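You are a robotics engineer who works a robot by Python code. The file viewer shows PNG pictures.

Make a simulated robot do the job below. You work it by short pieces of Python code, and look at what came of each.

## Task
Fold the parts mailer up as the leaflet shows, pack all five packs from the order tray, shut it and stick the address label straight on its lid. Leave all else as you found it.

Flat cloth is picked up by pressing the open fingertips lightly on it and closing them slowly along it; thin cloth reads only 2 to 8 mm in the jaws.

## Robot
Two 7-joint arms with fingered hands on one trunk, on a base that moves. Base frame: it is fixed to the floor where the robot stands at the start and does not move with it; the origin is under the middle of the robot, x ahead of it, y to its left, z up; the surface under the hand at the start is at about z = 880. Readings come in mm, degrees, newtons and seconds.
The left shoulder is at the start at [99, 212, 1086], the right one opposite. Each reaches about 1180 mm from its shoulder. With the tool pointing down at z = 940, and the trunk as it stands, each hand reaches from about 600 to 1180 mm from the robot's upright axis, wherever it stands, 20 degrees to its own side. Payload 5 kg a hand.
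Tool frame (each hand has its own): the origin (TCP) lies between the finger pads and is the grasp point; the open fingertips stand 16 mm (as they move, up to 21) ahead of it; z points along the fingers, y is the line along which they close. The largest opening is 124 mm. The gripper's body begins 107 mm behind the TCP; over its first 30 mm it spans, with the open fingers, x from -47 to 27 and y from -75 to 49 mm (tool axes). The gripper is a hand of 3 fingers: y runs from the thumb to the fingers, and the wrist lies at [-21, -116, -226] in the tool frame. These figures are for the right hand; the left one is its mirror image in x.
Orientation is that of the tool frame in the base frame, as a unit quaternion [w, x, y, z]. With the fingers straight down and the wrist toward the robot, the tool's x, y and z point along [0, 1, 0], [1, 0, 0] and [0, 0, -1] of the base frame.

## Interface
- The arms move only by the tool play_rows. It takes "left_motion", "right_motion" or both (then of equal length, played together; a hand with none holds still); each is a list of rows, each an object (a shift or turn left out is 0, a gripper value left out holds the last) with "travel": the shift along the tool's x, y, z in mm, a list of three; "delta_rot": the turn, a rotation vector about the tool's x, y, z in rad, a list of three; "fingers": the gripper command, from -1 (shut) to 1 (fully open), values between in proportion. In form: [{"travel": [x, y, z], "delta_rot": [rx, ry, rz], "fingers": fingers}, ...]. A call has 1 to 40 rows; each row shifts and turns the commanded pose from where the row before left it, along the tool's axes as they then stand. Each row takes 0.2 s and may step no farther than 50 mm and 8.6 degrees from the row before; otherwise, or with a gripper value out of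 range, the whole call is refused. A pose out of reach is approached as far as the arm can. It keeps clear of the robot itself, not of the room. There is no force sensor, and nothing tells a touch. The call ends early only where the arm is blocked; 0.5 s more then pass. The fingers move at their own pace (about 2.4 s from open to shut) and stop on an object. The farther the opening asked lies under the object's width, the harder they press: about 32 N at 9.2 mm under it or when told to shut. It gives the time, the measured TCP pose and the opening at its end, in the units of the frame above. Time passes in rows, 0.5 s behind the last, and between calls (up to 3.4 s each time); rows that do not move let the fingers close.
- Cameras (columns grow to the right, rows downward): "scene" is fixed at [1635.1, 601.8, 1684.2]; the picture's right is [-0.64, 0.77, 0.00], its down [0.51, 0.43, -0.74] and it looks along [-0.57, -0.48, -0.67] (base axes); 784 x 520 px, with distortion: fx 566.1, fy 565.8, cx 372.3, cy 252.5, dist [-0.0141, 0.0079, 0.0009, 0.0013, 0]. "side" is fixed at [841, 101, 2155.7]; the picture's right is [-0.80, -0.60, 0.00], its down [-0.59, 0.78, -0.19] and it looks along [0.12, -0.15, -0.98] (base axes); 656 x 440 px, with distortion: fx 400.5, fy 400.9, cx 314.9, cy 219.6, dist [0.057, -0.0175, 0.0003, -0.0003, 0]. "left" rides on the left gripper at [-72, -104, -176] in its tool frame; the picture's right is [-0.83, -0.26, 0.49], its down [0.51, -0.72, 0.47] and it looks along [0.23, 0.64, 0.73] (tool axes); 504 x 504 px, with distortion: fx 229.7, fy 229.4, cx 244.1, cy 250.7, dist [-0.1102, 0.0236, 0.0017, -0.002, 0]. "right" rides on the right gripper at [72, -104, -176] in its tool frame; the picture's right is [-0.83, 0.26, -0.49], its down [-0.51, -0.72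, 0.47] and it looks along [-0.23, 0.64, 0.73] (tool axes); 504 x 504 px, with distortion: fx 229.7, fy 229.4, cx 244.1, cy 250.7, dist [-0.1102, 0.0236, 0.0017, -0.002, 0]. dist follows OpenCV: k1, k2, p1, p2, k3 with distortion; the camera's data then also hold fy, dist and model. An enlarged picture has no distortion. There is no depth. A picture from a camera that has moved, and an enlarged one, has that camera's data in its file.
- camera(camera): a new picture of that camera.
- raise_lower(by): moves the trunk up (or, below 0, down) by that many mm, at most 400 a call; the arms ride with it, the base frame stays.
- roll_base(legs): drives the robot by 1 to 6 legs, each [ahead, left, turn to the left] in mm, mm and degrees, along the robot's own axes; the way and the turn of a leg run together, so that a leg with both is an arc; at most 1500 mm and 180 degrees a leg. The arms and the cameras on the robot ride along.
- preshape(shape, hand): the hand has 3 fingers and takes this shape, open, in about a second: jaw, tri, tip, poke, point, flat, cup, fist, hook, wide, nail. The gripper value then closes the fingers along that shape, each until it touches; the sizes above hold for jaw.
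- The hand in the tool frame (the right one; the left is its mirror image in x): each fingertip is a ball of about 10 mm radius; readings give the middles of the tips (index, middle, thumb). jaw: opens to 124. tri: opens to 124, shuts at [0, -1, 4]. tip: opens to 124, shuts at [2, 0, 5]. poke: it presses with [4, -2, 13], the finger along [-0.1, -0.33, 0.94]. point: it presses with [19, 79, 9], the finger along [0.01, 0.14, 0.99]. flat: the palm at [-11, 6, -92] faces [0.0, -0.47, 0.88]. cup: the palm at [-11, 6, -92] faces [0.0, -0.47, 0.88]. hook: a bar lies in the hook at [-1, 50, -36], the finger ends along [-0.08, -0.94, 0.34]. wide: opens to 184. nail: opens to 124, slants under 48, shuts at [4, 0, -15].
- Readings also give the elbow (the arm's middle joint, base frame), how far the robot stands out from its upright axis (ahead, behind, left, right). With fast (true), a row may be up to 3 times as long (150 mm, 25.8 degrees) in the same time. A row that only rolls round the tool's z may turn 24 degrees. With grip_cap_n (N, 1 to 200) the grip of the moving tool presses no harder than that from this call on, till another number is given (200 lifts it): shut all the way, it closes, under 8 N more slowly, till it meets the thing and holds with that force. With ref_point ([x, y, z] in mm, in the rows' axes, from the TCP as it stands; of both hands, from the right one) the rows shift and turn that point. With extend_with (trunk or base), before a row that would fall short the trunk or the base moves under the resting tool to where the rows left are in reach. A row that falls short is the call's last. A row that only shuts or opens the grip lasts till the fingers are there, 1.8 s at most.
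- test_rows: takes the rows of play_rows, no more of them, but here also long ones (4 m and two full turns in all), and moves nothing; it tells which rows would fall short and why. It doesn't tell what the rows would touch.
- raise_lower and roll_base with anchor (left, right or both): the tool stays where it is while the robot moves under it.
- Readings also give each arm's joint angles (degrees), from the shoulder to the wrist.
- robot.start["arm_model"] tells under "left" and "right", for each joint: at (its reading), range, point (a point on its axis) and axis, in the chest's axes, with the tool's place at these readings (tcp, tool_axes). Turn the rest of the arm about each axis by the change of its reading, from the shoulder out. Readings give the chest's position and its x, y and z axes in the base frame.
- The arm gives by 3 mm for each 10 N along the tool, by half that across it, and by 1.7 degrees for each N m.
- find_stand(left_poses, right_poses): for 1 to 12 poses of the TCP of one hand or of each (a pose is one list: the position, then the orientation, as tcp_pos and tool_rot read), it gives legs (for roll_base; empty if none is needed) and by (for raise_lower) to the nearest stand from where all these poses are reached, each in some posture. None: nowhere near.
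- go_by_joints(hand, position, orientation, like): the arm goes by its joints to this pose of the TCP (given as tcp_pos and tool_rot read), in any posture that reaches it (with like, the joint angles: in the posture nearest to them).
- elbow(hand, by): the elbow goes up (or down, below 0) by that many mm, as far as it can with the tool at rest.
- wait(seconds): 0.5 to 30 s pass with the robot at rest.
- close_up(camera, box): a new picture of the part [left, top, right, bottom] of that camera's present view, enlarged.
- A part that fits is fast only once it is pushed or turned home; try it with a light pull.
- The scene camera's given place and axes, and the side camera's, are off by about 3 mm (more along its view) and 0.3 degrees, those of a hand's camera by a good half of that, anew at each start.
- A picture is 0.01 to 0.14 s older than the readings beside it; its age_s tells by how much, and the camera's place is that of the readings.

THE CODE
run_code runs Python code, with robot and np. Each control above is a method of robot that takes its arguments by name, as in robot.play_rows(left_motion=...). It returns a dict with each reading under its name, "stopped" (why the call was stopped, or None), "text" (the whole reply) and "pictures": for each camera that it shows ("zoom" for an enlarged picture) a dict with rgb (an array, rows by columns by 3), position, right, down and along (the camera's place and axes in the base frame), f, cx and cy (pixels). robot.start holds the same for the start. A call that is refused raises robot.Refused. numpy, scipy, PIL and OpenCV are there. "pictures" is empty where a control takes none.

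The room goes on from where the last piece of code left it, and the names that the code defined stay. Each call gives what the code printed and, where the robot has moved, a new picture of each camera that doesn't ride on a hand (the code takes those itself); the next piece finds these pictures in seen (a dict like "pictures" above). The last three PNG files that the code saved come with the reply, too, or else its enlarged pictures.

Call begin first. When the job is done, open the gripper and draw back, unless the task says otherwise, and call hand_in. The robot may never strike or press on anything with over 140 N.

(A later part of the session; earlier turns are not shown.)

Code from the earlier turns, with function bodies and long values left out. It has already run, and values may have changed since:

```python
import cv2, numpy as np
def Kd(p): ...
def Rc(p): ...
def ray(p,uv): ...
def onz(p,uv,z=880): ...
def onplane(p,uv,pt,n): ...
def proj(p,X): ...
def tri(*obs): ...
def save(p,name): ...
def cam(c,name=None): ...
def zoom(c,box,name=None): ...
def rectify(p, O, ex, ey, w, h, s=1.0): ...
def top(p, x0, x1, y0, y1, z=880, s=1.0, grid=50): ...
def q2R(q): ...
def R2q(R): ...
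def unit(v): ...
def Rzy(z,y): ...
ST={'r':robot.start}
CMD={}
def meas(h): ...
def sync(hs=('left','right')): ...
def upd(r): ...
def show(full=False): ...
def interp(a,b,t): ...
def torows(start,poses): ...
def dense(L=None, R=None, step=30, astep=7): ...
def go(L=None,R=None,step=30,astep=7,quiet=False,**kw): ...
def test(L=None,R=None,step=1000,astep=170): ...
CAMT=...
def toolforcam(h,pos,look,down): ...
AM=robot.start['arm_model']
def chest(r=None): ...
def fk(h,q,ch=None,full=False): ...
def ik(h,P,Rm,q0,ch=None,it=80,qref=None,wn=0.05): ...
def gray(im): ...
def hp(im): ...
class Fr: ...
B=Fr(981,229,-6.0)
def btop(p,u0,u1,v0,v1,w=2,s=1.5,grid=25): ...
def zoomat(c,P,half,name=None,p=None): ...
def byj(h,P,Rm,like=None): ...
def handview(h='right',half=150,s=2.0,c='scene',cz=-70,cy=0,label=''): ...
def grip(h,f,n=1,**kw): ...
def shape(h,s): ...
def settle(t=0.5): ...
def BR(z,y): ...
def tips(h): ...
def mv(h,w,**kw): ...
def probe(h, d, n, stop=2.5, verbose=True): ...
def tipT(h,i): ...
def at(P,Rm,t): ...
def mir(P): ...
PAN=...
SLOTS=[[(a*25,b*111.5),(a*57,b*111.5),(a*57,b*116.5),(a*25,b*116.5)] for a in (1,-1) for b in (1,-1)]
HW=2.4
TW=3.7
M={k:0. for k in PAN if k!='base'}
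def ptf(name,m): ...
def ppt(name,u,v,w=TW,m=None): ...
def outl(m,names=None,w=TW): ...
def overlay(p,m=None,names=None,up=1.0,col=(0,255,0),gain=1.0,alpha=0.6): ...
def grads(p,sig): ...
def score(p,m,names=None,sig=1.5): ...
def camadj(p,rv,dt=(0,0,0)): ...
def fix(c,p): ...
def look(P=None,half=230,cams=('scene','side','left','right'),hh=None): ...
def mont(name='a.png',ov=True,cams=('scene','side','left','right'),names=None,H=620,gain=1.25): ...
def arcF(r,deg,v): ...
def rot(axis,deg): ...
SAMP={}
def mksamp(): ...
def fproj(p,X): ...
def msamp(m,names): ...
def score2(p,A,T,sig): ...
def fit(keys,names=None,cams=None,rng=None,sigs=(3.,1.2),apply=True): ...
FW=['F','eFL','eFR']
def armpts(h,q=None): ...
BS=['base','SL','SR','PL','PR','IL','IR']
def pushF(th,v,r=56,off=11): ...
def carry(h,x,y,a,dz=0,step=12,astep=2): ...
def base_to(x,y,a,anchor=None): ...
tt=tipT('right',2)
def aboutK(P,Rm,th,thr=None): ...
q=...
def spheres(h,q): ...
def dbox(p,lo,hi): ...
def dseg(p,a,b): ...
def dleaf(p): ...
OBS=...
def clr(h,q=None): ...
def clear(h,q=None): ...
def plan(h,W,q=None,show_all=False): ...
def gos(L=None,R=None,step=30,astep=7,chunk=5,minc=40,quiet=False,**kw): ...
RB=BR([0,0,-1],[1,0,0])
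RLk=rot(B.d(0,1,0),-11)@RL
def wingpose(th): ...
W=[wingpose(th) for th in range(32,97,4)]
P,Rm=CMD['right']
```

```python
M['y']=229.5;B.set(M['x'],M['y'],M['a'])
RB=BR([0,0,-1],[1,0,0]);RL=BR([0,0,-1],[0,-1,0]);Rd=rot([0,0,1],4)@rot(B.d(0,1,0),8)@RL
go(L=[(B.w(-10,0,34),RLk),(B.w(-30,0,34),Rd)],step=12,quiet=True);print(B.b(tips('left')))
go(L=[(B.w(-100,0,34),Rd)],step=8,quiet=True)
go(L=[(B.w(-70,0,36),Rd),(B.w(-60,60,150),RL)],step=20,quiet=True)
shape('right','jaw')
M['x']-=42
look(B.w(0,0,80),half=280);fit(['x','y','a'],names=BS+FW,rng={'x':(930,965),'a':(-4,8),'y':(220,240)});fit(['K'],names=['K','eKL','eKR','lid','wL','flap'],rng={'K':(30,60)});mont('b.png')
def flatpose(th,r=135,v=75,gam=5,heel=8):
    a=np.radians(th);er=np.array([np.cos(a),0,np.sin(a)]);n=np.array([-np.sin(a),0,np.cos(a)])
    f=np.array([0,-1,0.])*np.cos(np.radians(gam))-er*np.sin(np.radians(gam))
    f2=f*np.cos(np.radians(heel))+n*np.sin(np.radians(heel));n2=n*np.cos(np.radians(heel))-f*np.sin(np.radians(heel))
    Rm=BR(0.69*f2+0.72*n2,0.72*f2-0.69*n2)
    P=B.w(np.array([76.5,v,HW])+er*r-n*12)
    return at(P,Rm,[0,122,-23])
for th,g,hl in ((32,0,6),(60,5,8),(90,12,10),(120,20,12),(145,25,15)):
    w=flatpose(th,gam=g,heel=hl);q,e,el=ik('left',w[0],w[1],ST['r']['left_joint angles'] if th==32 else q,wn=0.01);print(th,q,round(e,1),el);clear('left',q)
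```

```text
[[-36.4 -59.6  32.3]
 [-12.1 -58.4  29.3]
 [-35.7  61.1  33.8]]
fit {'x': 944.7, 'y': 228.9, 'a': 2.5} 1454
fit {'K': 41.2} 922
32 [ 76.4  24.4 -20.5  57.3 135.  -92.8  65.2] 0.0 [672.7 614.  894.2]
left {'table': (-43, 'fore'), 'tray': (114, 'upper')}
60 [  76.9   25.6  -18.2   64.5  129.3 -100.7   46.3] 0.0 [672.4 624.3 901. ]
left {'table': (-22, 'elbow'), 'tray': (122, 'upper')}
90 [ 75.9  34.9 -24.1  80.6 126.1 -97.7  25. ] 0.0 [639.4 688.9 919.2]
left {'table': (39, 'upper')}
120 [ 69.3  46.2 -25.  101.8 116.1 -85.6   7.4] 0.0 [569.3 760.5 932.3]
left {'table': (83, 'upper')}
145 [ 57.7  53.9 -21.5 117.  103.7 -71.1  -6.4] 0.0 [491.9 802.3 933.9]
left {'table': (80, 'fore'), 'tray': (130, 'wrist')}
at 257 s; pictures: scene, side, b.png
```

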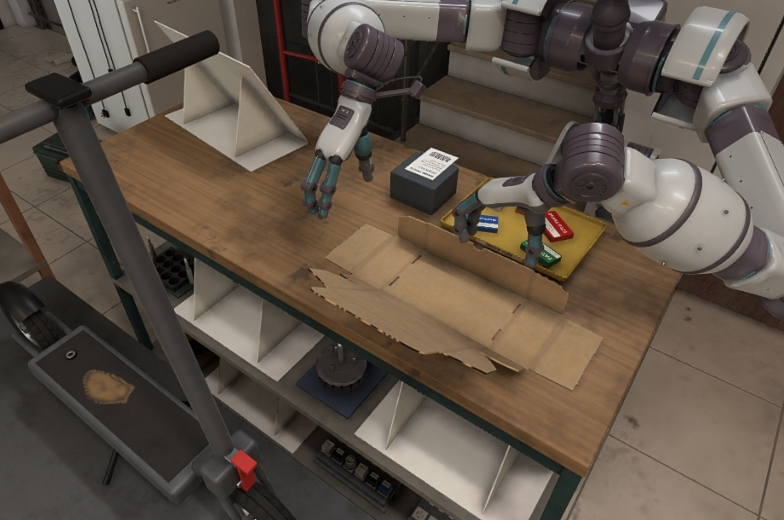

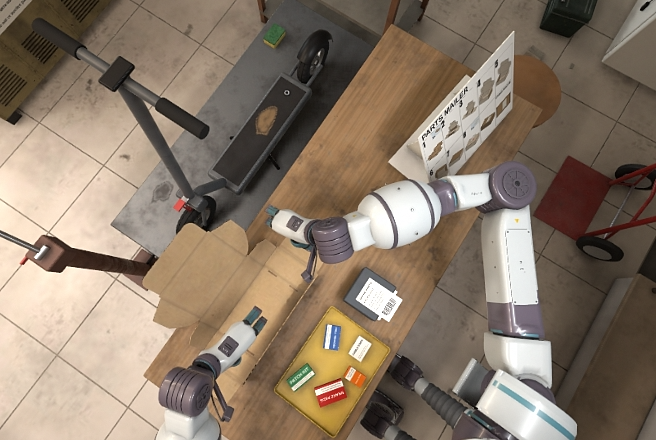

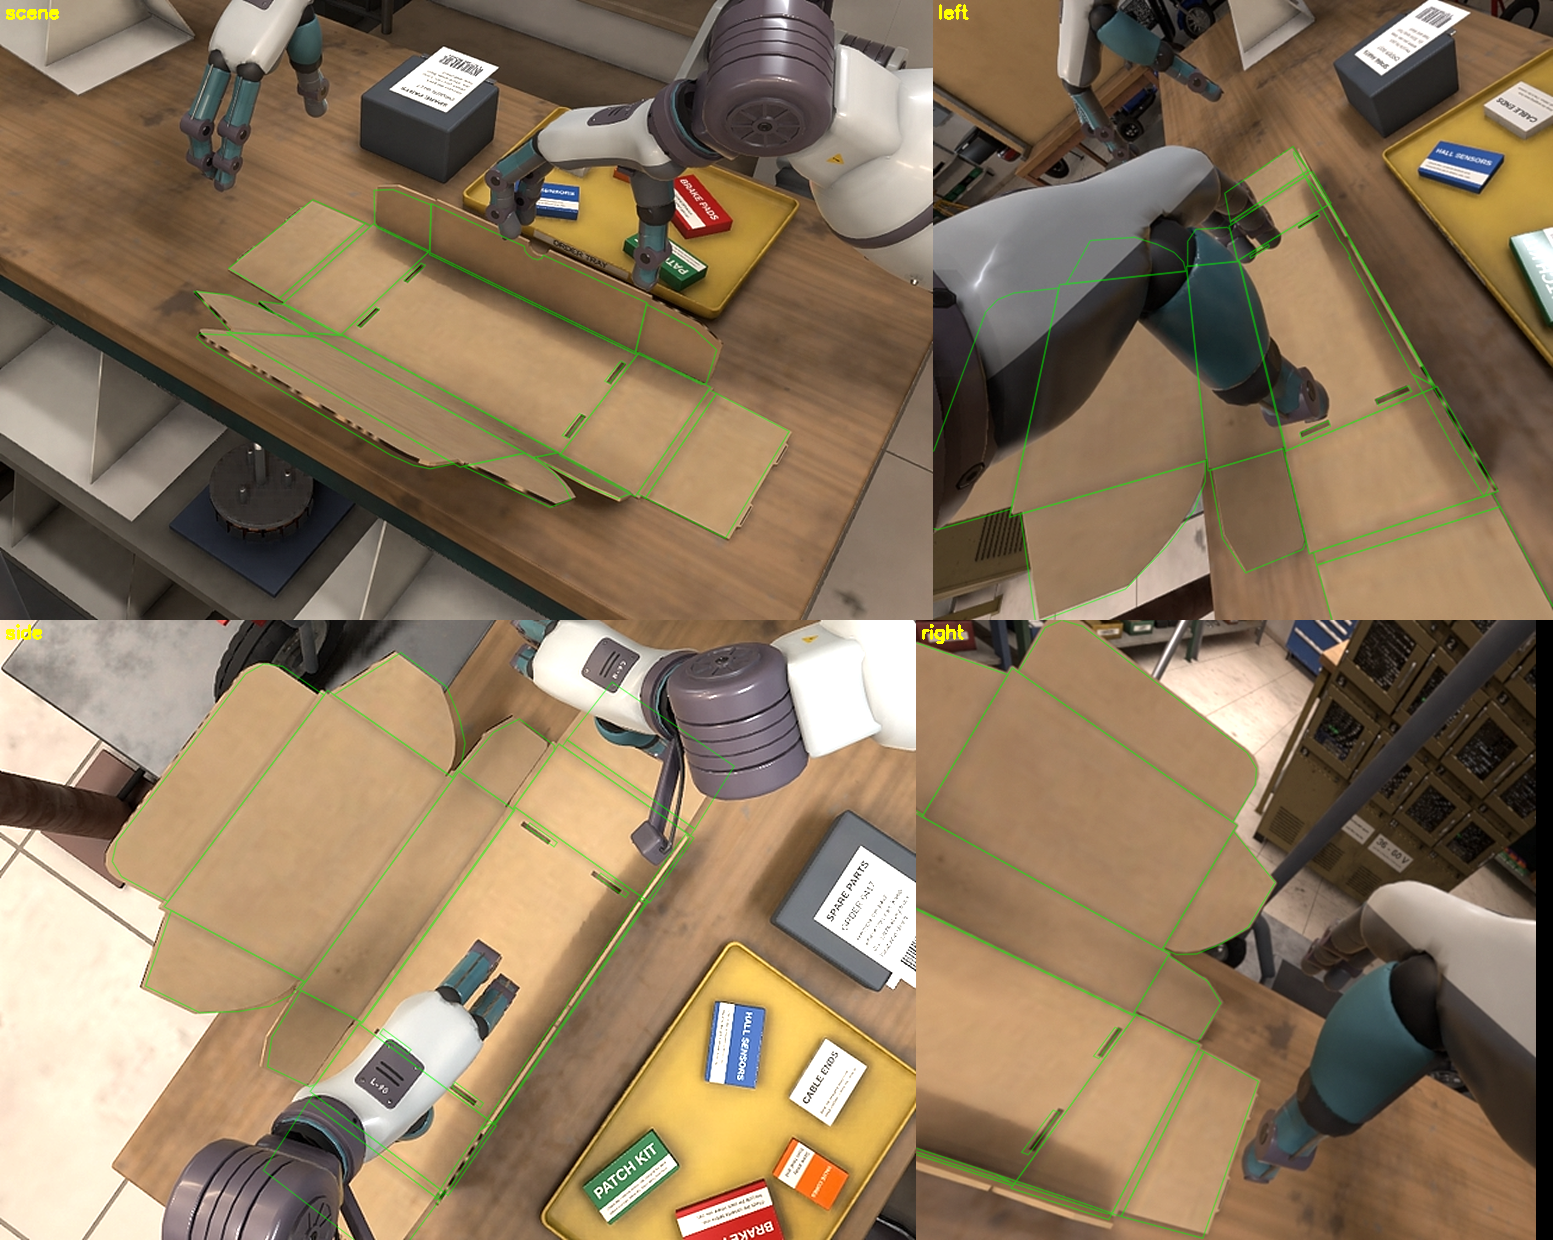

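```python
def family(h,P,Rm,q0,n=16,d=8):
    # self-motion samples around a solution
    q,e,el=ik(h,P,Rm,q0,wn=0.0);res=[(q,e,el)]
    for sgn in (1,-1):
        qq=q.copy();prev=None
        for i in range(n):
            p,Rr,pts,axs=fk(h,qq,full=True);J=np.vstack([np.cross(axs,p-pts).T/300,axs.T]);nv=np.linalg.svd(J)[2][-1]
            nv=nv*sgn*np.sign(nv[2]+1e-9) if prev is None else nv*np.sign(nv@prev)
            prev=nv;qq,e,el=ik(h,P,Rm,qq+nv*d,it=10,wn=0.0)
            if e>2: break
            res.append((qq,e,el))
    return sorted(res,key=lambda t:t[2][2])
def margin(h,q): rg=np.array(AM[h]['range']);return float(np.min(np.minimum(q-rg[:,0],rg[:,1]-q)))
w=flatpose(35,r=140,gam=8,heel=5)
for q,e,el in family('left',w[0],w[1],ST['r']['left_joint angles'],n=14,d=12)[::2]: print(q,el,round(margin('left',q)),clr('left',q)['table'])
```

```text
[  81.4   10.     8.1   50.3  103.2 -114.    70.8] [722.8 517.  907.6] 1 (-35, 'elbow')
[  81.4   16.8   -7.2   50.3  117.3 -107.2   68.1] [713.  562.9 914.3] 8 (-28, 'elbow')
[  83.3   23.5  -23.5   50.3  131.6 -101.    63.7] [707.4 606.4 934.3] 14 (-11, 'fore')
[ 87.2  29.2 -40.2  50.3 145.5 -96.3  58.2] [706.7 641.7 964.3] 19 (4, 'fore')
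[ 92.8  33.3 -57.4  50.3 159.  -93.1  52.1] [ 710.4  666.7 1000.5] 5 (16, 'j6')
at 257 s; pictures: none, as the robot has not moved
```

```python
RT=rot([0,0,1],-3.6)
OBS['table']=lambda p:dbox(RT@(p-[860,-135,0]),[-302,-708,840],[302,708,881])
def flatpose(th,r=135,v=75,gam=5,heel=8,tho=None):
    a=np.radians(th);er0=np.array([np.cos(a),0,np.sin(a)]);n0=np.array([-np.sin(a),0,np.cos(a)])
    a=np.radians(th if tho is None else tho);er=np.array([np.cos(a),0,np.sin(a)]);n=np.array([-np.sin(a),0,np.cos(a)])
    f=np.array([0,-1,0.])*np.cos(np.radians(gam))-er*np.sin(np.radians(gam))
    f2=f*np.cos(np.radians(heel))+n*np.sin(np.radians(heel));n2=n*np.cos(np.radians(heel))-f*np.sin(np.radians(heel))
    Rm=BR(0.69*f2+0.72*n2,0.72*f2-0.69*n2)
    P=B.w(np.array([76.5,v,HW])+er0*r-n0*12)
    return at(P,Rm,[0,122,-23])
def fp(th,v=75):
    return flatpose(th,r=np.interp(th,[30,80],[155,135]),v=v,gam=np.interp(th,[30,90,145],[10,14,25]),heel=np.interp(th,[30,90,145],[2,9,14]),tho=np.interp(th,[30,70,200],[55,70,200]))
w=fp(30)
for q,e,el in family('left',w[0],w[1],ST['r']['left_joint angles'],n=14,d=12)[::2]: print(q,el,round(margin('left',q)),clr('left',q)['table'])
for th in (30,40,60,90,120,145):
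    w=fp(th);print(th,'thumb',B.b(w[0]+w[1]@[-54,68,-58]),'cam',B.b(w[0]+w[1]@CAMT['left'][0]),'j6',B.b(w[0]+w[1]@[21,-149,-270]))
plan('left',[(B.w(20,230,170),RL),(fp(30,200)[0]+[0,0,60],fp(30,200)[1]),fp(30,200),fp(30)]+[fp(th) for th in range(35,146,10)])
plan('left',[(B.w(20,230,170),RL),(fp(30,200)[0]+[0,0,60],fp(30,200)[1]),fp(30,200)])
```

```text
[  83.2   12.7    1.7   49.5  100.2 -113.4   48.9] [727.6 535.8 922.1] 2 (-20, 'elbow')
[  84.    19.6  -14.3   49.5  114.9 -106.3   46.5] [719.3 581.1 934.3] 9 (-6, 'elbow')
[  86.7   25.8  -30.7   49.5  129.1 -100.1   42.5] [715.2 620.8 958.5] 15 (14, 'fore')
[ 91.4  30.8 -47.7  49.5 142.9 -95.2  37.4] [715.6 651.3 991.1] 20 (31, 'fore')
[ 97.5  34.2 -65.   49.5 156.4 -91.9  31.7] [ 719.7  671.4 1028.4] 8 (45, 'j6')
30 thumb [245.5 128.2 127.8] cam [255.5 329.  186.4] j6 [244.4 439.7 102.6]
40 thumb [226.2 127.7 150.2] cam [237.3 328.2 209.3] j6 [233.9 439.1 124.9]
60 thumb [179.6 126.4 183.2] cam [192.5 326.3 244.2] j6 [204.5 437.1 160.6]
90 thumb [ 86.4 124.3 205.4] cam [ 86.5 322.3 273.4] j6 [136.8 432.8 205. ]
120 thumb [-16.1 117.  188.8] cam [-51.7 306.6 270.3] j6 [ 24.3 421.2 247.8]
145 thumb [-87.5 110.4 136.2] cam [-162.5  291.1  210.9] j6 [-89.8 408.2 230.8]
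plan left err 0.3 endq [ 65.4  62.6 -35.2 117.4 110.7 -59.9 -10.2] elbow [ 489.   838.8 1000.3] {'table': (31, 'fore'), 'tray': (127, 'wrist')}
plan left err 0.3 endq [  95.5   33.3  -48.2   35.3  143.6 -108.8   32.6] elbow [ 718.6  669.8 1023.1] {'table': (69, 'wrist')}
at 257 s; pictures: none, as the robot has not moved
```

```python
gos(L=[(B.w(0,230,170),RL)],R=[(B.w(0,-228,120),RB,0.65)],quiet=True)
base_to(287,238,1.5,'both')
shape('left','flat');settle();print(ST['r']['left_fingertips'])
RBh=rot(B.d(0,1,0),-0.5)@RB
gos(R=[(B.w(0,-228,26),RBh)],quiet=True);go(R=[(B.w(0,-228,7),RBh)],step=4,quiet=True);print(B.b(tips('right')));clear('right')
w=fp(29,190)
gos(L=[(w[0]+[0,0,70],w[1]),w],step=25,minc=25)
print(B.b(tips('left')))
look(B.w(80,60,80),half=300);mont()
```

```text
left [ 936.4  459.9 1048. ] err [0. 0. 0.] 0.0 open 98.8 jaw J [93.5, 51.4, -41.3, 104.9, 104.5, -91.4, -38.7] elb [639.2, 809.5, 1064.4]
right [ 952.4    2.2 1001.6] err [0. 0. 0.] 0.0 open 100.7 jaw J [119.0, 65.7, -82.1, 126.9, 60.6, -77.4, 62.6] elb [603.5, -393.7, 1183.1]
t 264.8 stopped stopped in leg 1: the robot was blocked (the scanner: something stands in the base's way); the commanded pose is now the measured one base [281.9, 229.0, 1.3] chest [343.6, 229.4, 1197.1]
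[[-16.0, 119.4, -29.9], [15.3, 131.0, -24.2], [-51.4, 69.0, -56.8]]
[[  63.  -219.9   12.1]
 [  61.2 -244.2   13.5]
 [ -59.9 -228.1   11.7]]
right {'table': (113, 'wrist'), 'disp': (92, 'fore'), 'tray': (148, 'cam'), 'leaf': (139, 'fore')}
left [1078.6  496.1 1014.7] err [ 0.5 -3.2  0.4] 0.3 open 0.0 flat J [91.3, 35.2, -48.1, 45.2, 144.9, -102.3, 34.5] elb [712.5, 706.0, 1009.7]
right [956.6   1.9 897. ] err [ 2.1  0.8 10. ] 0.3 open 103.0 jaw J [109.8, 65.7, -86.4, 126.2, 48.3, -70.0, 66.9] elb [605.9, -395.0, 1141.8]
t 276.4 stopped None base [281.9, 229.0, 1.3] chest [342.8, 230.9, 1196.8]
left {'table': (60, 'wrist')}
[[231.2 191.6  80.8]
 [215.2 183.8  50.5]
 [246.8 239.2 122.3]]
at 276 s; pictures: scene, side, a.png
```

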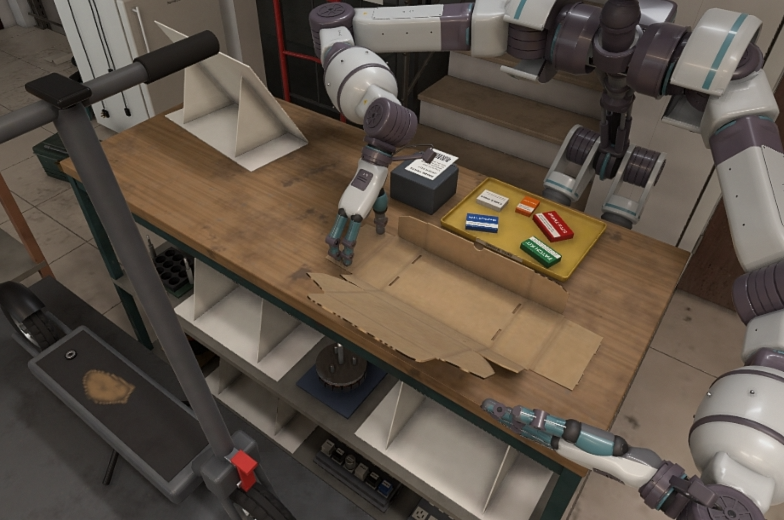

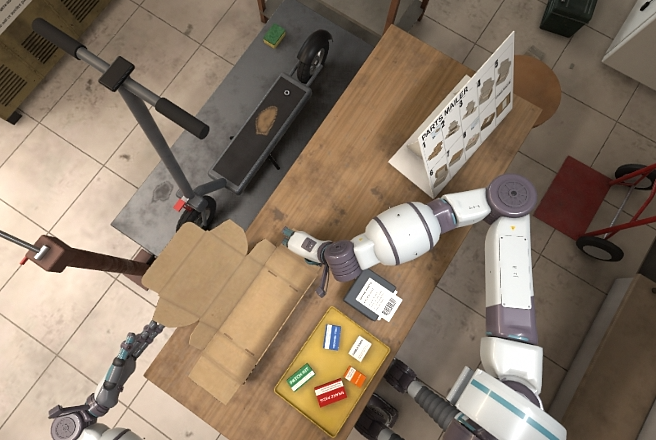

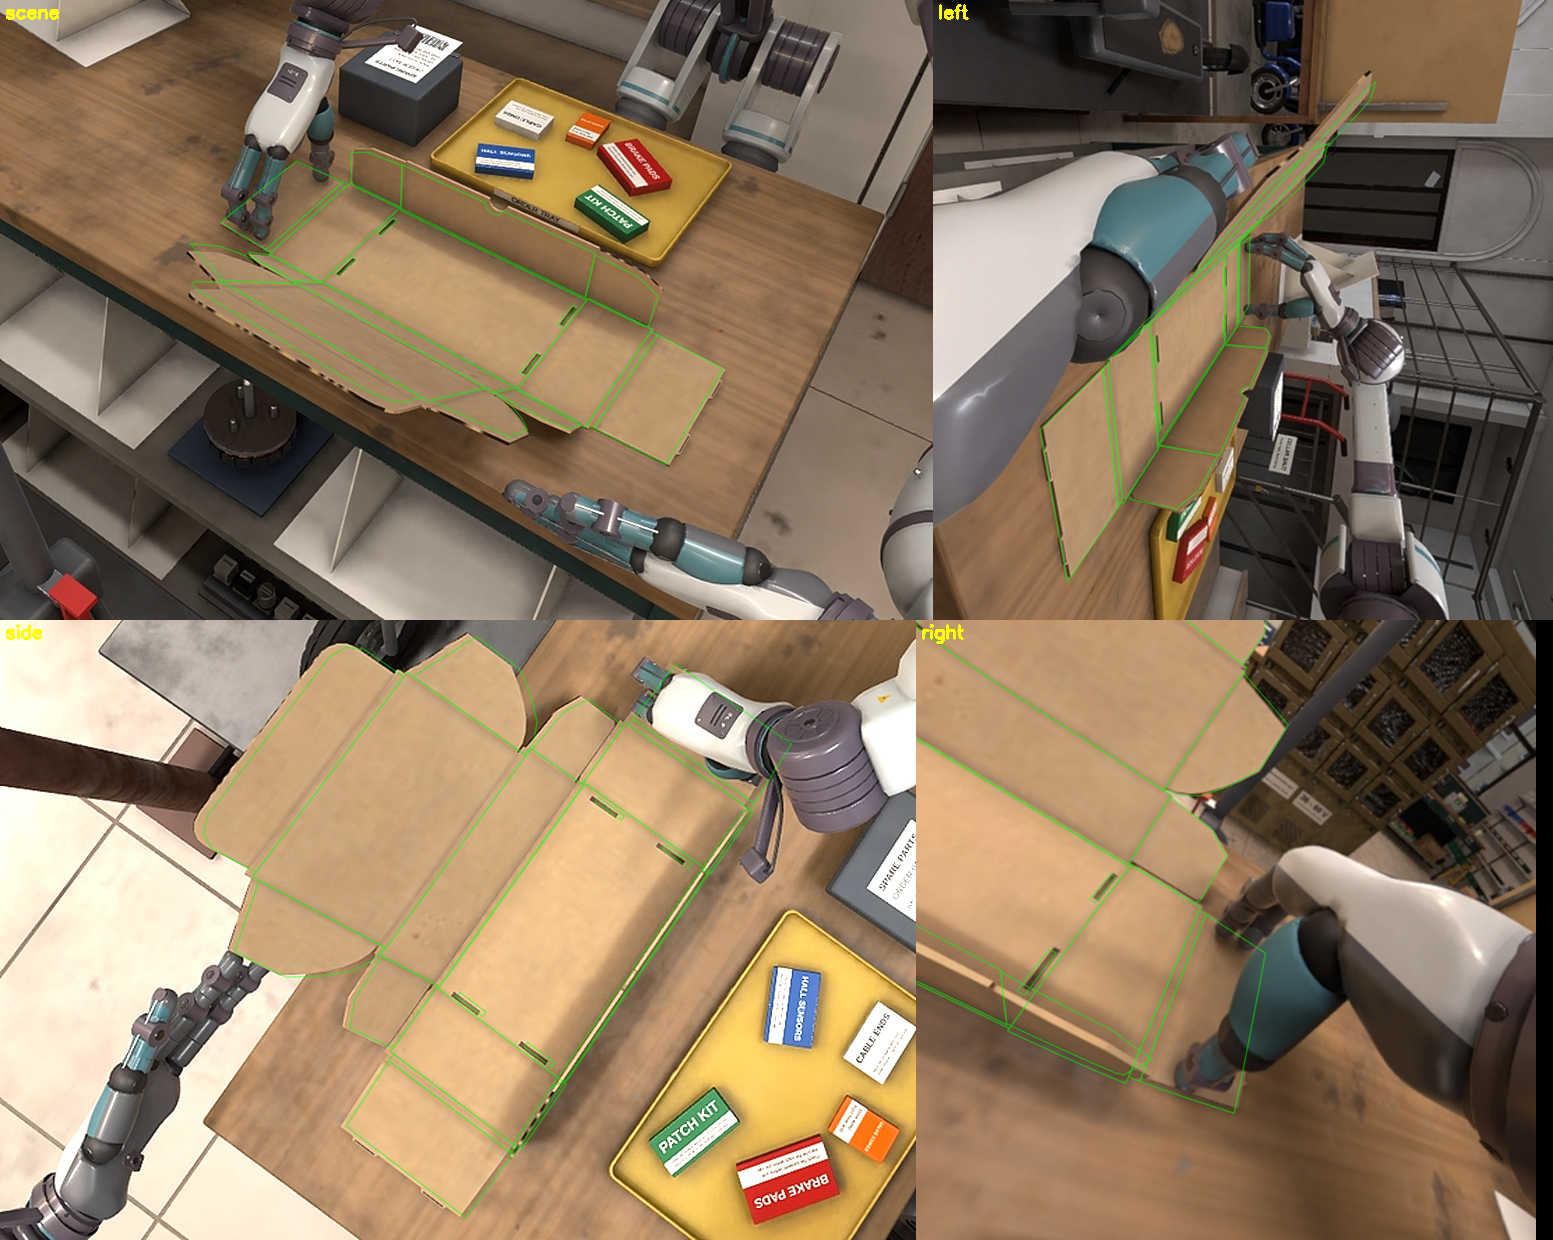

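```python
gos(L=[fp(28,75)],step=15,minc=20,quiet=True)
gos(L=[fp(th) for th in range(32,93,5)],step=15,minc=20)
print(B.b(tips('left')),ST['r']['left_fingertips'])
M.update(K=88,lid=3)
look(B.w(50,20,120),half=300);fit(['x','y','a'],names=BS+FW);fit(['K'],names=['K','eKL','eKR'],rng={'K':(60,110)});fit(['lid'],names=['lid','flap'],rng={'lid':(-5,30)});fit(['wL'],names=['wL'],rng={'wL':(-5,40)});mont()
```

```text
left [ 933.5  388.1 1037.6] err [ 0.7 -0.   1.2] 0.3 open 118.8 flat J [82.1, 45.4, -43.2, 86.9, 135.9, -84.4, 18.7] elb [637.5, 773.5, 987.3]
right [956.4   1.9 896.7] err [1.9 0.8 9.7] 0.3 open 99.6 jaw J [109.8, 65.8, -86.4, 126.2, 48.4, -70.0, 66.8] elb [601.2, -396.7, 1146.1]
t 284.0 stopped None base [281.9, 229.0, 1.3] chest [341.2, 230.8, 1197.2]
left {'table': (103, 'fore')}
[[ 87.7  78.2 155.9]
 [ 91.5  72.7 122.6]
 [ 81.2 123.6 206.7]] [[-15.6, 118.2, -29.9], [15.3, 131.0, -24.2], [-53.6, 68.9, -58.4]]
fit {'x': 944.0, 'y': 232.6, 'a': 3.0} 1129
fit {'K': 88.9} 386
fit {'lid': 10.4} 384
fit {'wL': 10.2} 95
at 284 s; pictures: scene, side, a.png
```

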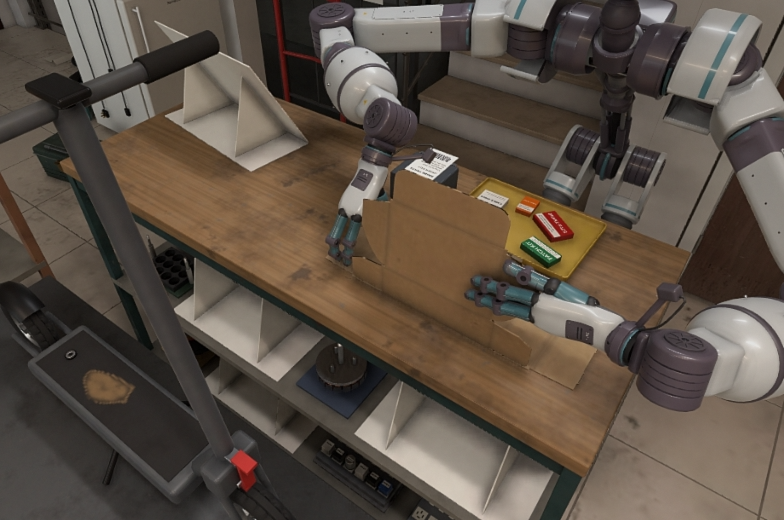

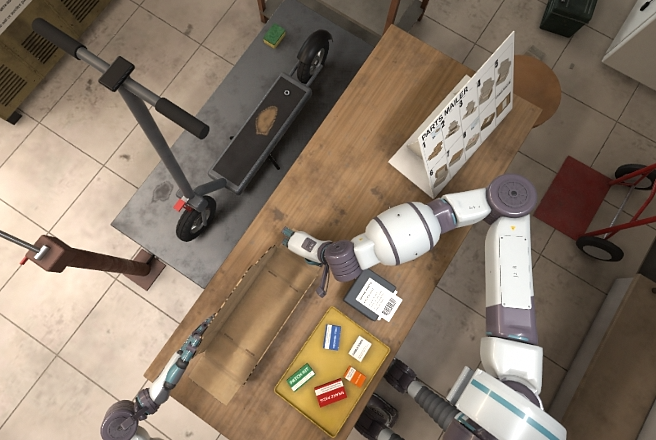

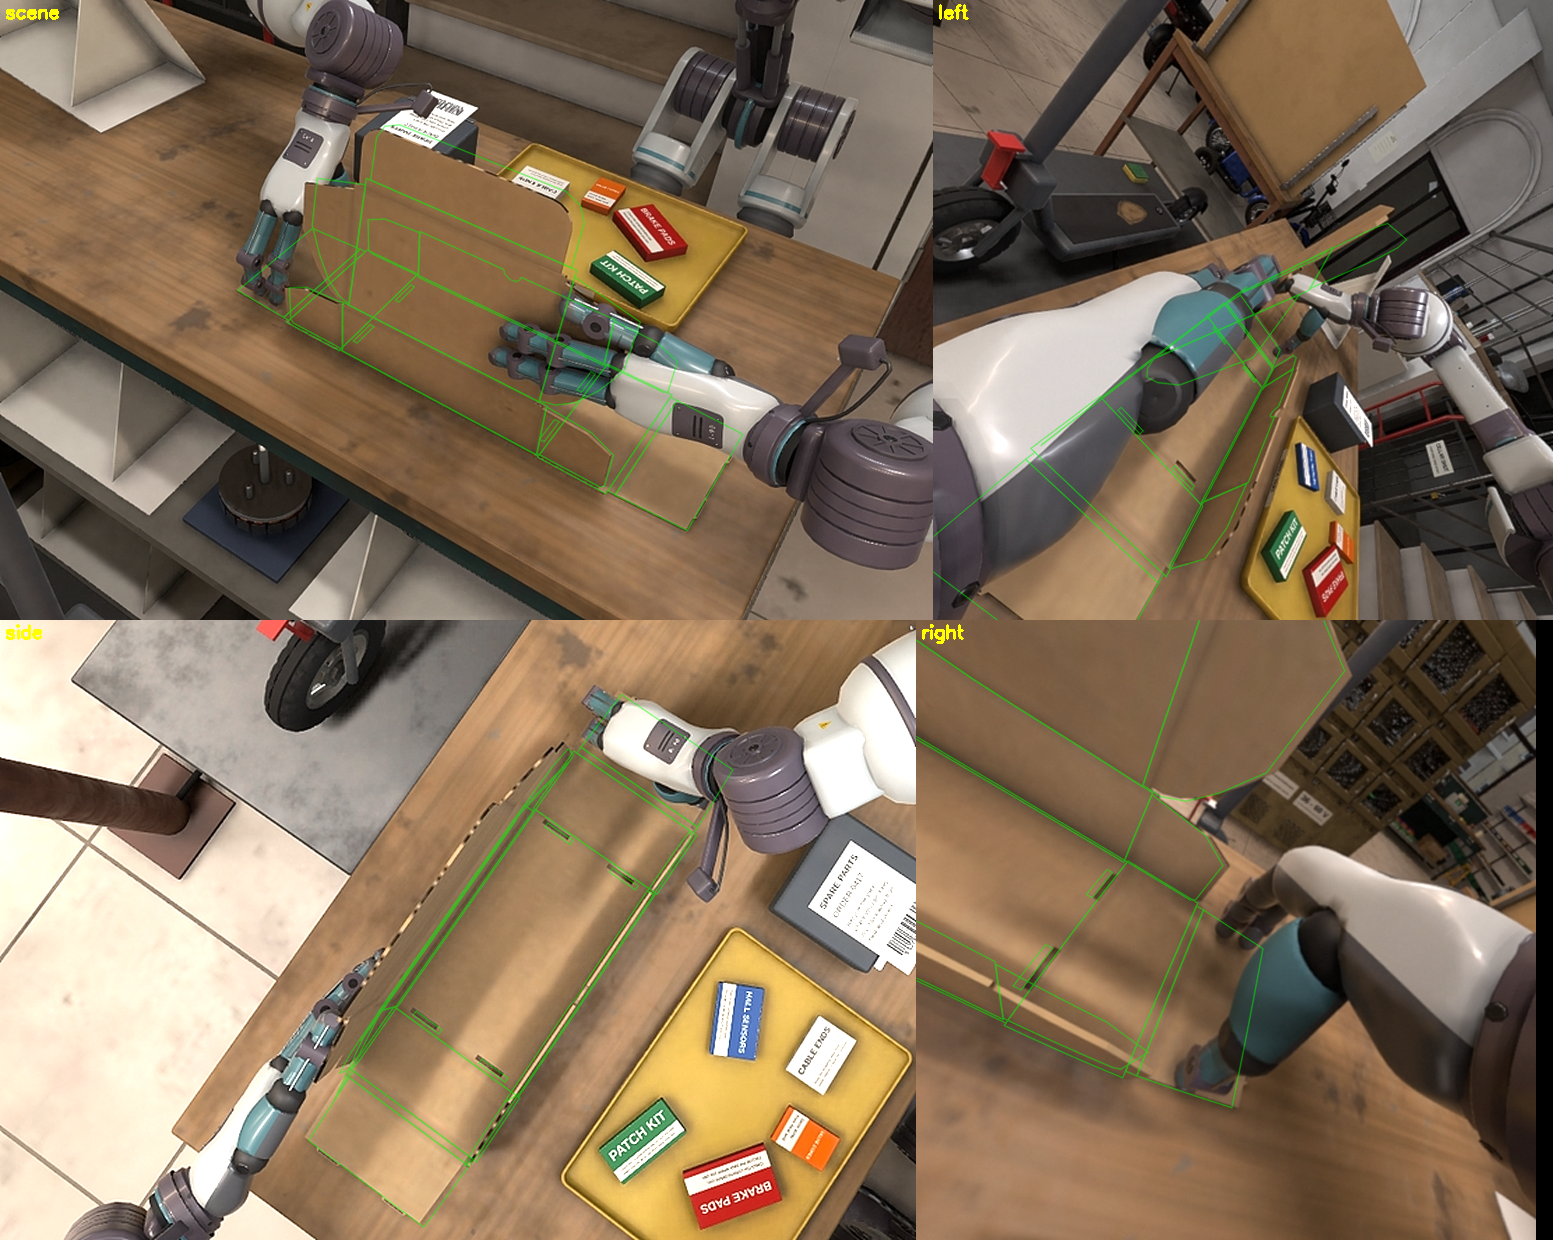

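```python
M.update(y=229.5,a=2.6);B.set(M['x'],M['y'],M['a'])
def fp(th,v=65):
    return flatpose(th,r=np.interp(th,[30,80,120],[155,135,120]),v=v,gam=np.interp(th,[30,90,145],[10,14,25]),heel=np.interp(th,[30,90,145],[2,11,16]),tho=np.interp(th,[30,70,100,200],[55,70,90,190]))
gos(L=[fp(th) for th in range(97,140,6)],step=15,minc=20,chunk=10)
print(B.b(tips('left')))
M.update(K=133,lid=3,wL=8)
look(B.w(0,20,100),half=300);fit(['x','a'],names=BS+FW,sigs=(1.5,));fit(['K','lid'],names=['K','eKL','eKR','lid','flap','wR'],rng={'K':(115,150),'lid':(-5,20)});mont('a.png')
gos(L=[fp(th) for th in range(130,65,-10)],step=25,minc=20,chunk=10);settle(1)
look(B.w(50,20,120),half=300);M.update(lid=0);fit(['K','lid'],names=['K','eKL','eKR','lid','flap','wR'],rng={'K':(65,120),'lid':(-5,20)});mont('b.png')
```

```text
left [846.9 378.6 949.6] err [ 1.2  0.1 -1.7] 0.8 open 118.8 flat J [73.6, 56.7, -41.6, 111.4, 115.8, -69.1, 1.0] elb [553.0, 836.0, 995.1]
right [956.5   2.1 896.8] err [2.  1.  9.8] 0.3 open 101.3 jaw J [109.9, 65.8, -86.3, 126.2, 48.4, -69.9, 66.7] elb [601.7, -399.8, 1145.4]
t 288.2 stopped None base [281.9, 229.0, 1.3] chest [342.1, 231.5, 1195.3]
left {'table': (106, 'wrist')}
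[[-12.8  65.1 105.9]
 [  9.2  64.2  80.6]
 [-46.8 103.5 148.8]]
fit {'x': 946.1, 'a': 2.4} 1096
fit {'K': 132.0, 'lid': 7.7} 973
left [ 994.9  378.  1056.9] err [-2.  -2.2 -0.4] 0.2 open 118.8 flat J [86.6, 38.8, -46.8, 73.2, 143.3, -88.9, 32.8] elb [681.7, 730.9, 988.7]
right [956.5   2.2 896.8] err [2.  1.1 9.8] 0.3 open 101.1 jaw J [109.8, 65.8, -86.4, 126.2, 48.3, -69.9, 66.8] elb [602.7, -394.3, 1146.2]
t 292.0 stopped None base [281.9, 229.0, 1.4] chest [342.0, 230.6, 1197.2]
left {'table': (75, 'fore')}
fit {'K': 92.4, 'lid': -4.5} 856
at 293 s; pictures: scene, side, a.png, b.png
```

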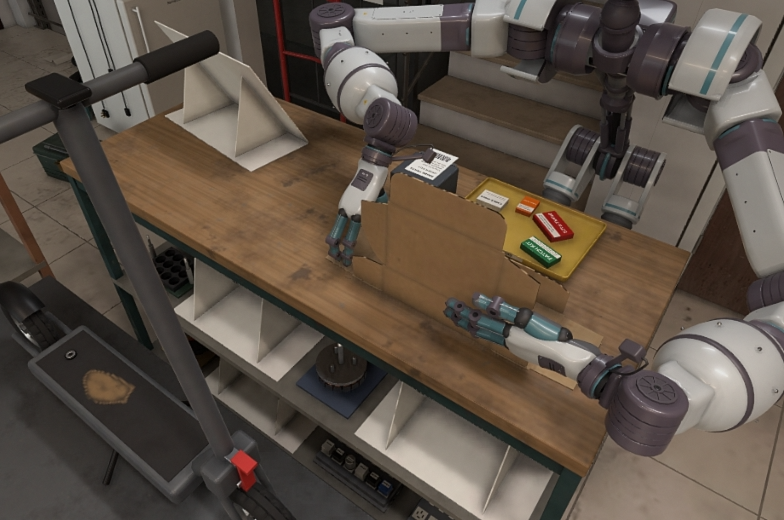

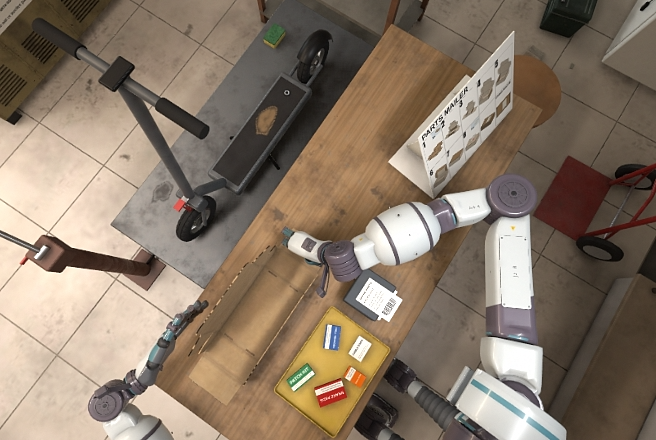

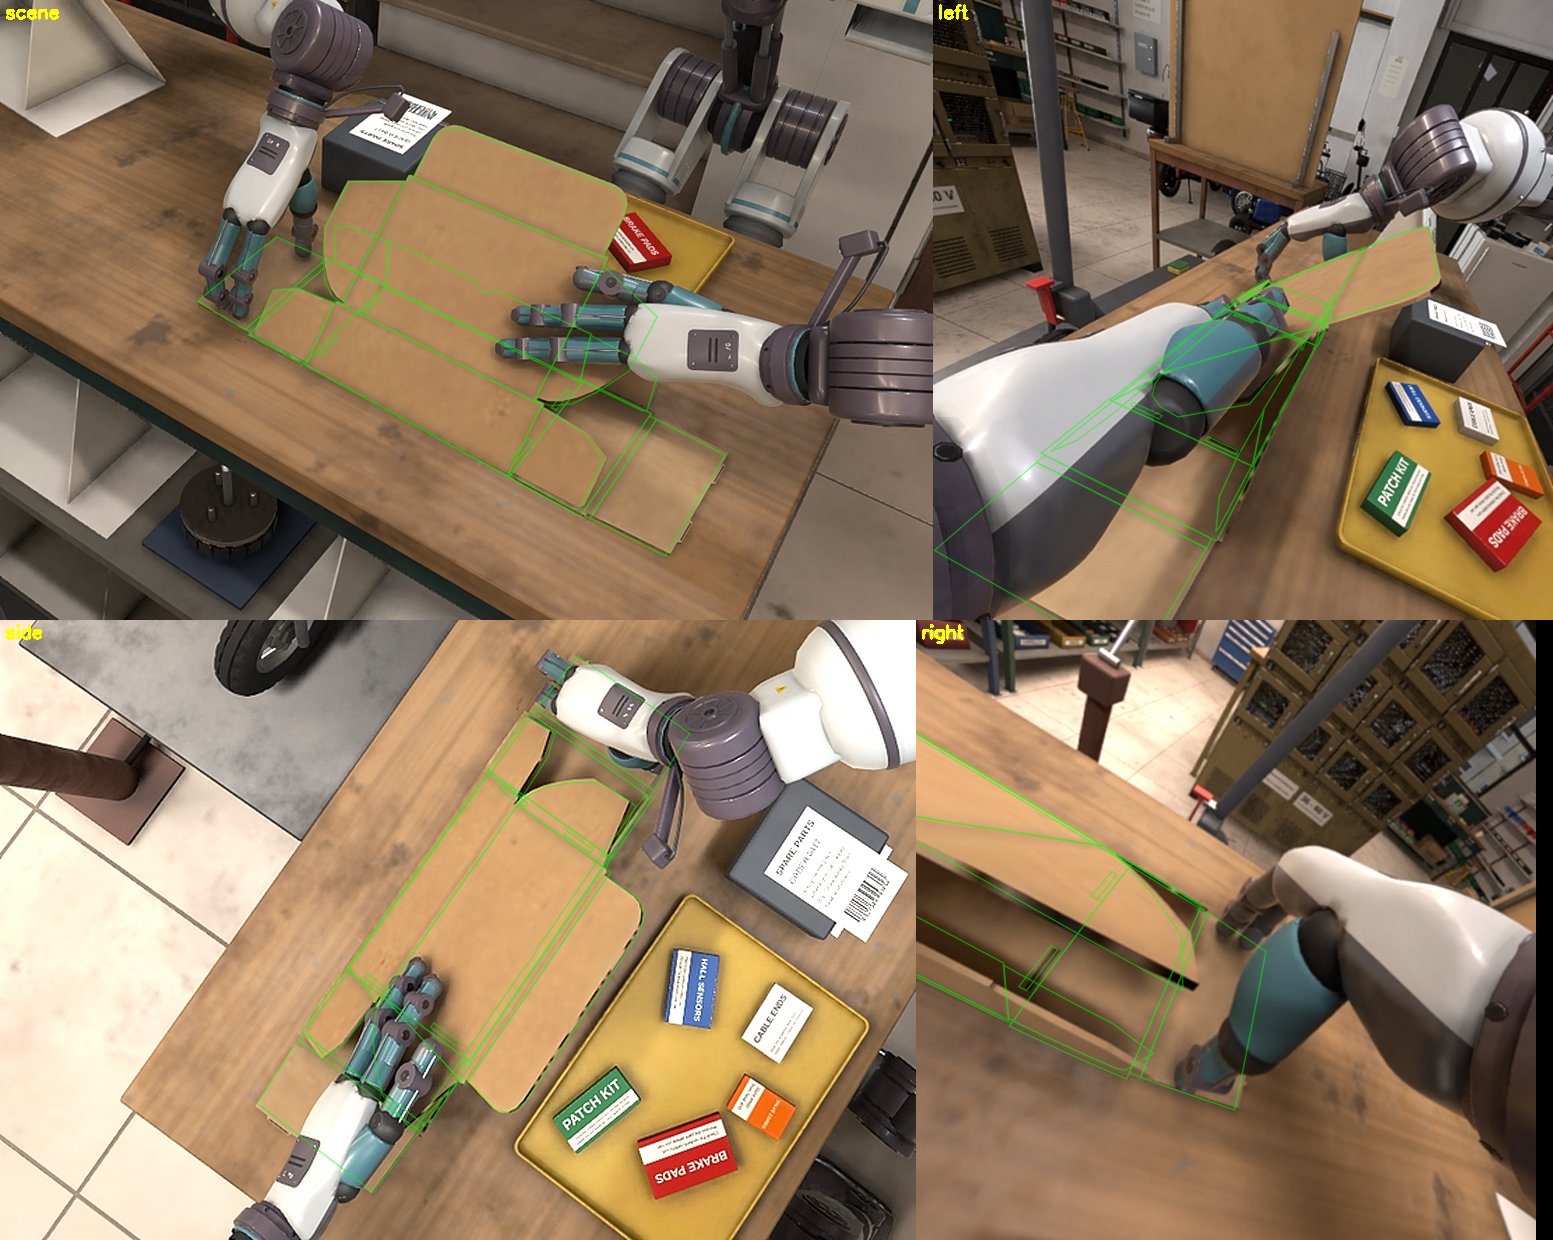

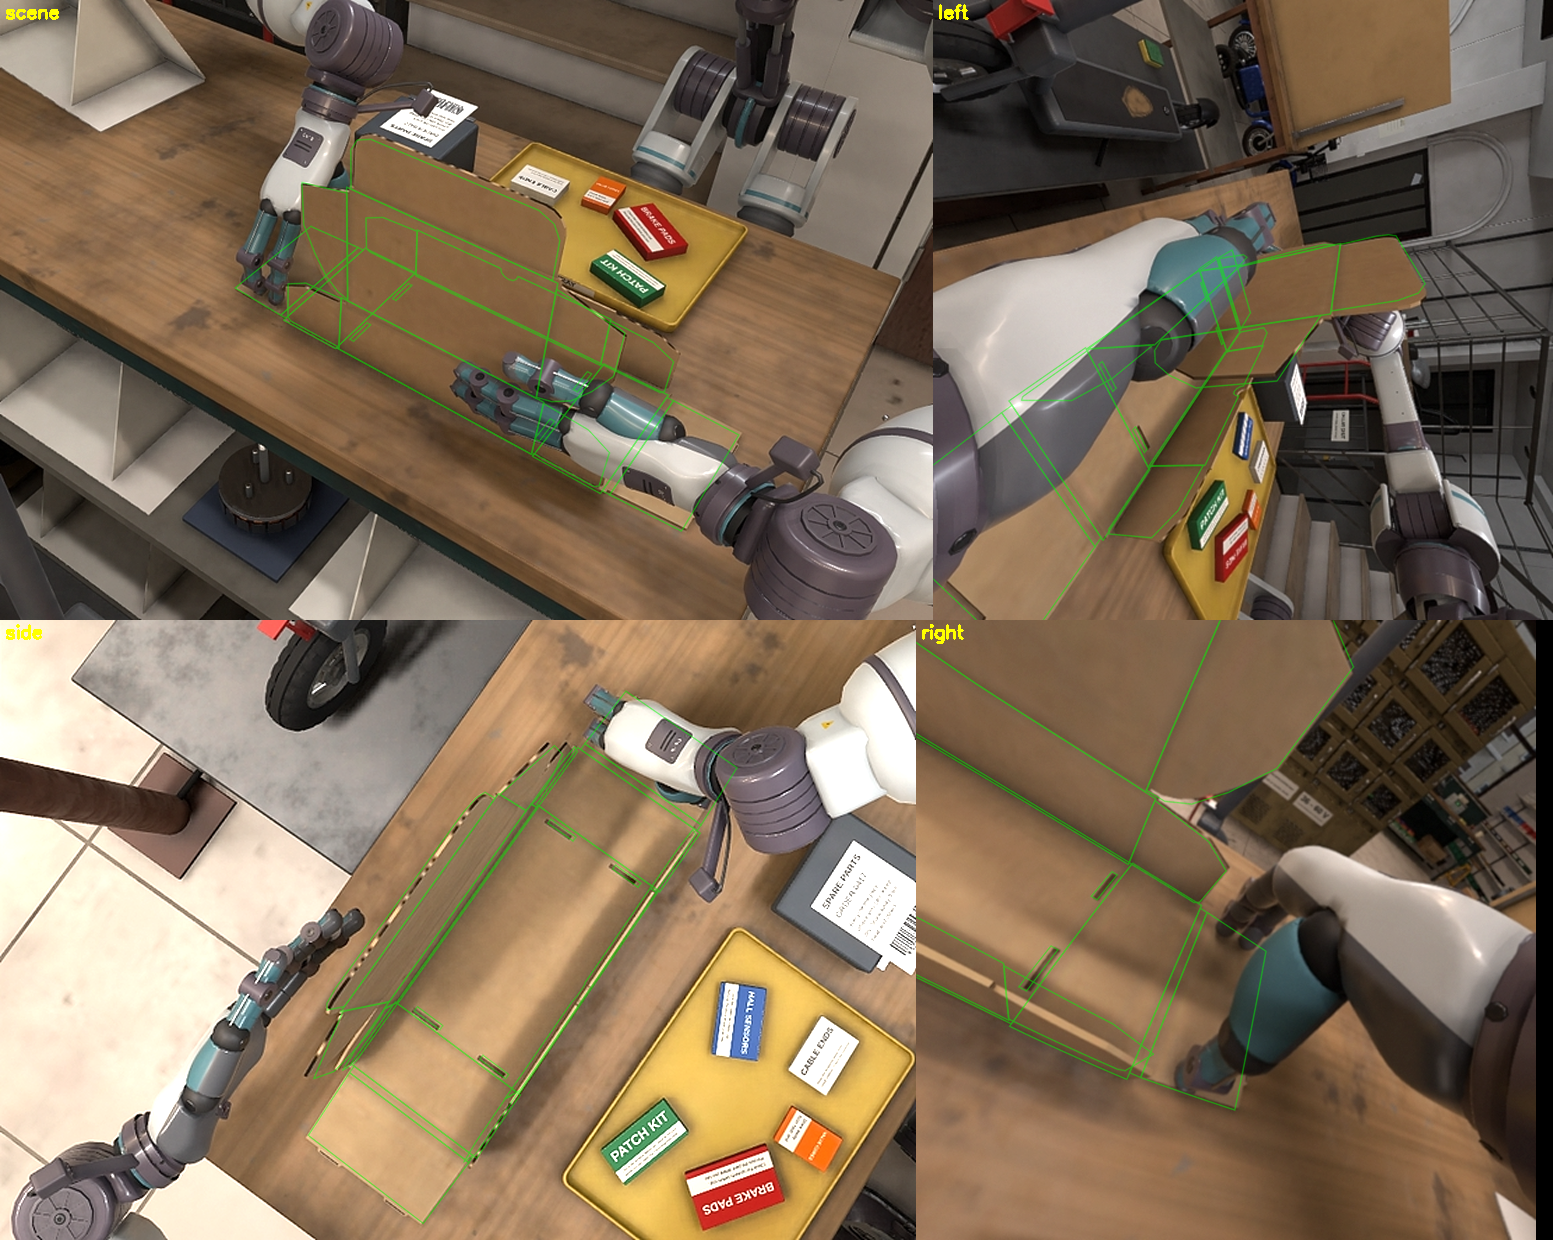

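```python
PAN['IL']=PAN['IL'][:3]+([(74,200.5),(71,270.5),(55,270.5),(54,273.5),(27,273.5),(26,270.5),(-26,270.5),(-27,273.5),(-54,273.5),(-55,270.5),(-71,270.5),(-74,200.5)],)
PAN['IR']=PAN['IR'][:3]+(mir(PAN['IL'][3]),)
FREE={}
def mksamp():
    for k in PAN:
        A=[];T=[]
        for pi,poly in enumerate([PAN[k][3]]+(SLOTS if k=='base' else [])):
            for w in (TW,1.0):
                P=np.array([[u,v,w] for u,v in poly],float)
                for i in range(len(P)):
                    a,b=P[i],P[(i+1)%len(P)];L=np.linalg.norm(b-a);n=max(1,int(L/6))
                    if k!='base' and i==len(P)-1 and w==1.0: continue
                    if k=='base' and w==1.0: continue
                    t=(np.arange(n)+0.5)/n;A.append(a+np.outer(t,b-a));T.append(np.tile((b-a)/L,(n,1)))
        SAMP[k]=(np.vstack(A),np.vstack(T))
mksamp()
gos(L=[fp(70,220)],step=25,quiet=True)
shape('left','wide')
def Rside(h,rho,yaw=0):
    sg=1 if h=='left' else -1
    return rot([0,0,1],yaw*sg)@BR([0,-sg*np.sin(np.radians(rho)),-np.cos(np.radians(rho))],[1,0,0])
gos(L=[(B.w(40,290,170),None),(B.w(0,270,130),Rside('left',45))],step=25)
look(B.w(0,20,100),half=280)
fit(['x','y','a'],names=BS,sigs=(2.,1.2));fit(['K'],names=['K','eKL','eKR'],rng={'K':(75,100)});fit(['lid'],names=['lid','flap'],rng={'lid':(-10,15)});fit(['wL'],names=['wL'],rng={'wL':(-10,20)});fit(['wR'],names=['wR'],rng={'wR':(-10,20)});fit(['F'],names=FW);mont()
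```

```text
left [ 936.   498.1 1011.1] err [ 1.4 -1.2  1.1] 0.4 open 184.4 wide J [75.1, 78.8, -44.2, 121.6, 87.8, -39.1, 53.9] elb [442.4, 907.7, 1119.1]
right [956.4   2.2 896.8] err [1.9 1.1 9.8] 0.3 open 101.1 jaw J [109.7, 65.7, -86.4, 126.2, 48.2, -69.8, 66.8] elb [601.1, -395.1, 1142.3]
t 300.1 stopped None base [281.9, 229.0, 1.3] chest [342.8, 230.1, 1197.8]
left {}
fit {'x': 948.0, 'y': 229.9, 'a': 3.0} 1115
fit {'K': 94.9} 551
fit {'lid': -4.8} 450
fit {'wL': -1.5} 158
fit {'wR': 4.4} 202
fit {'F': 85.2} 548
at 300 s; pictures: scene, side, a.png
```

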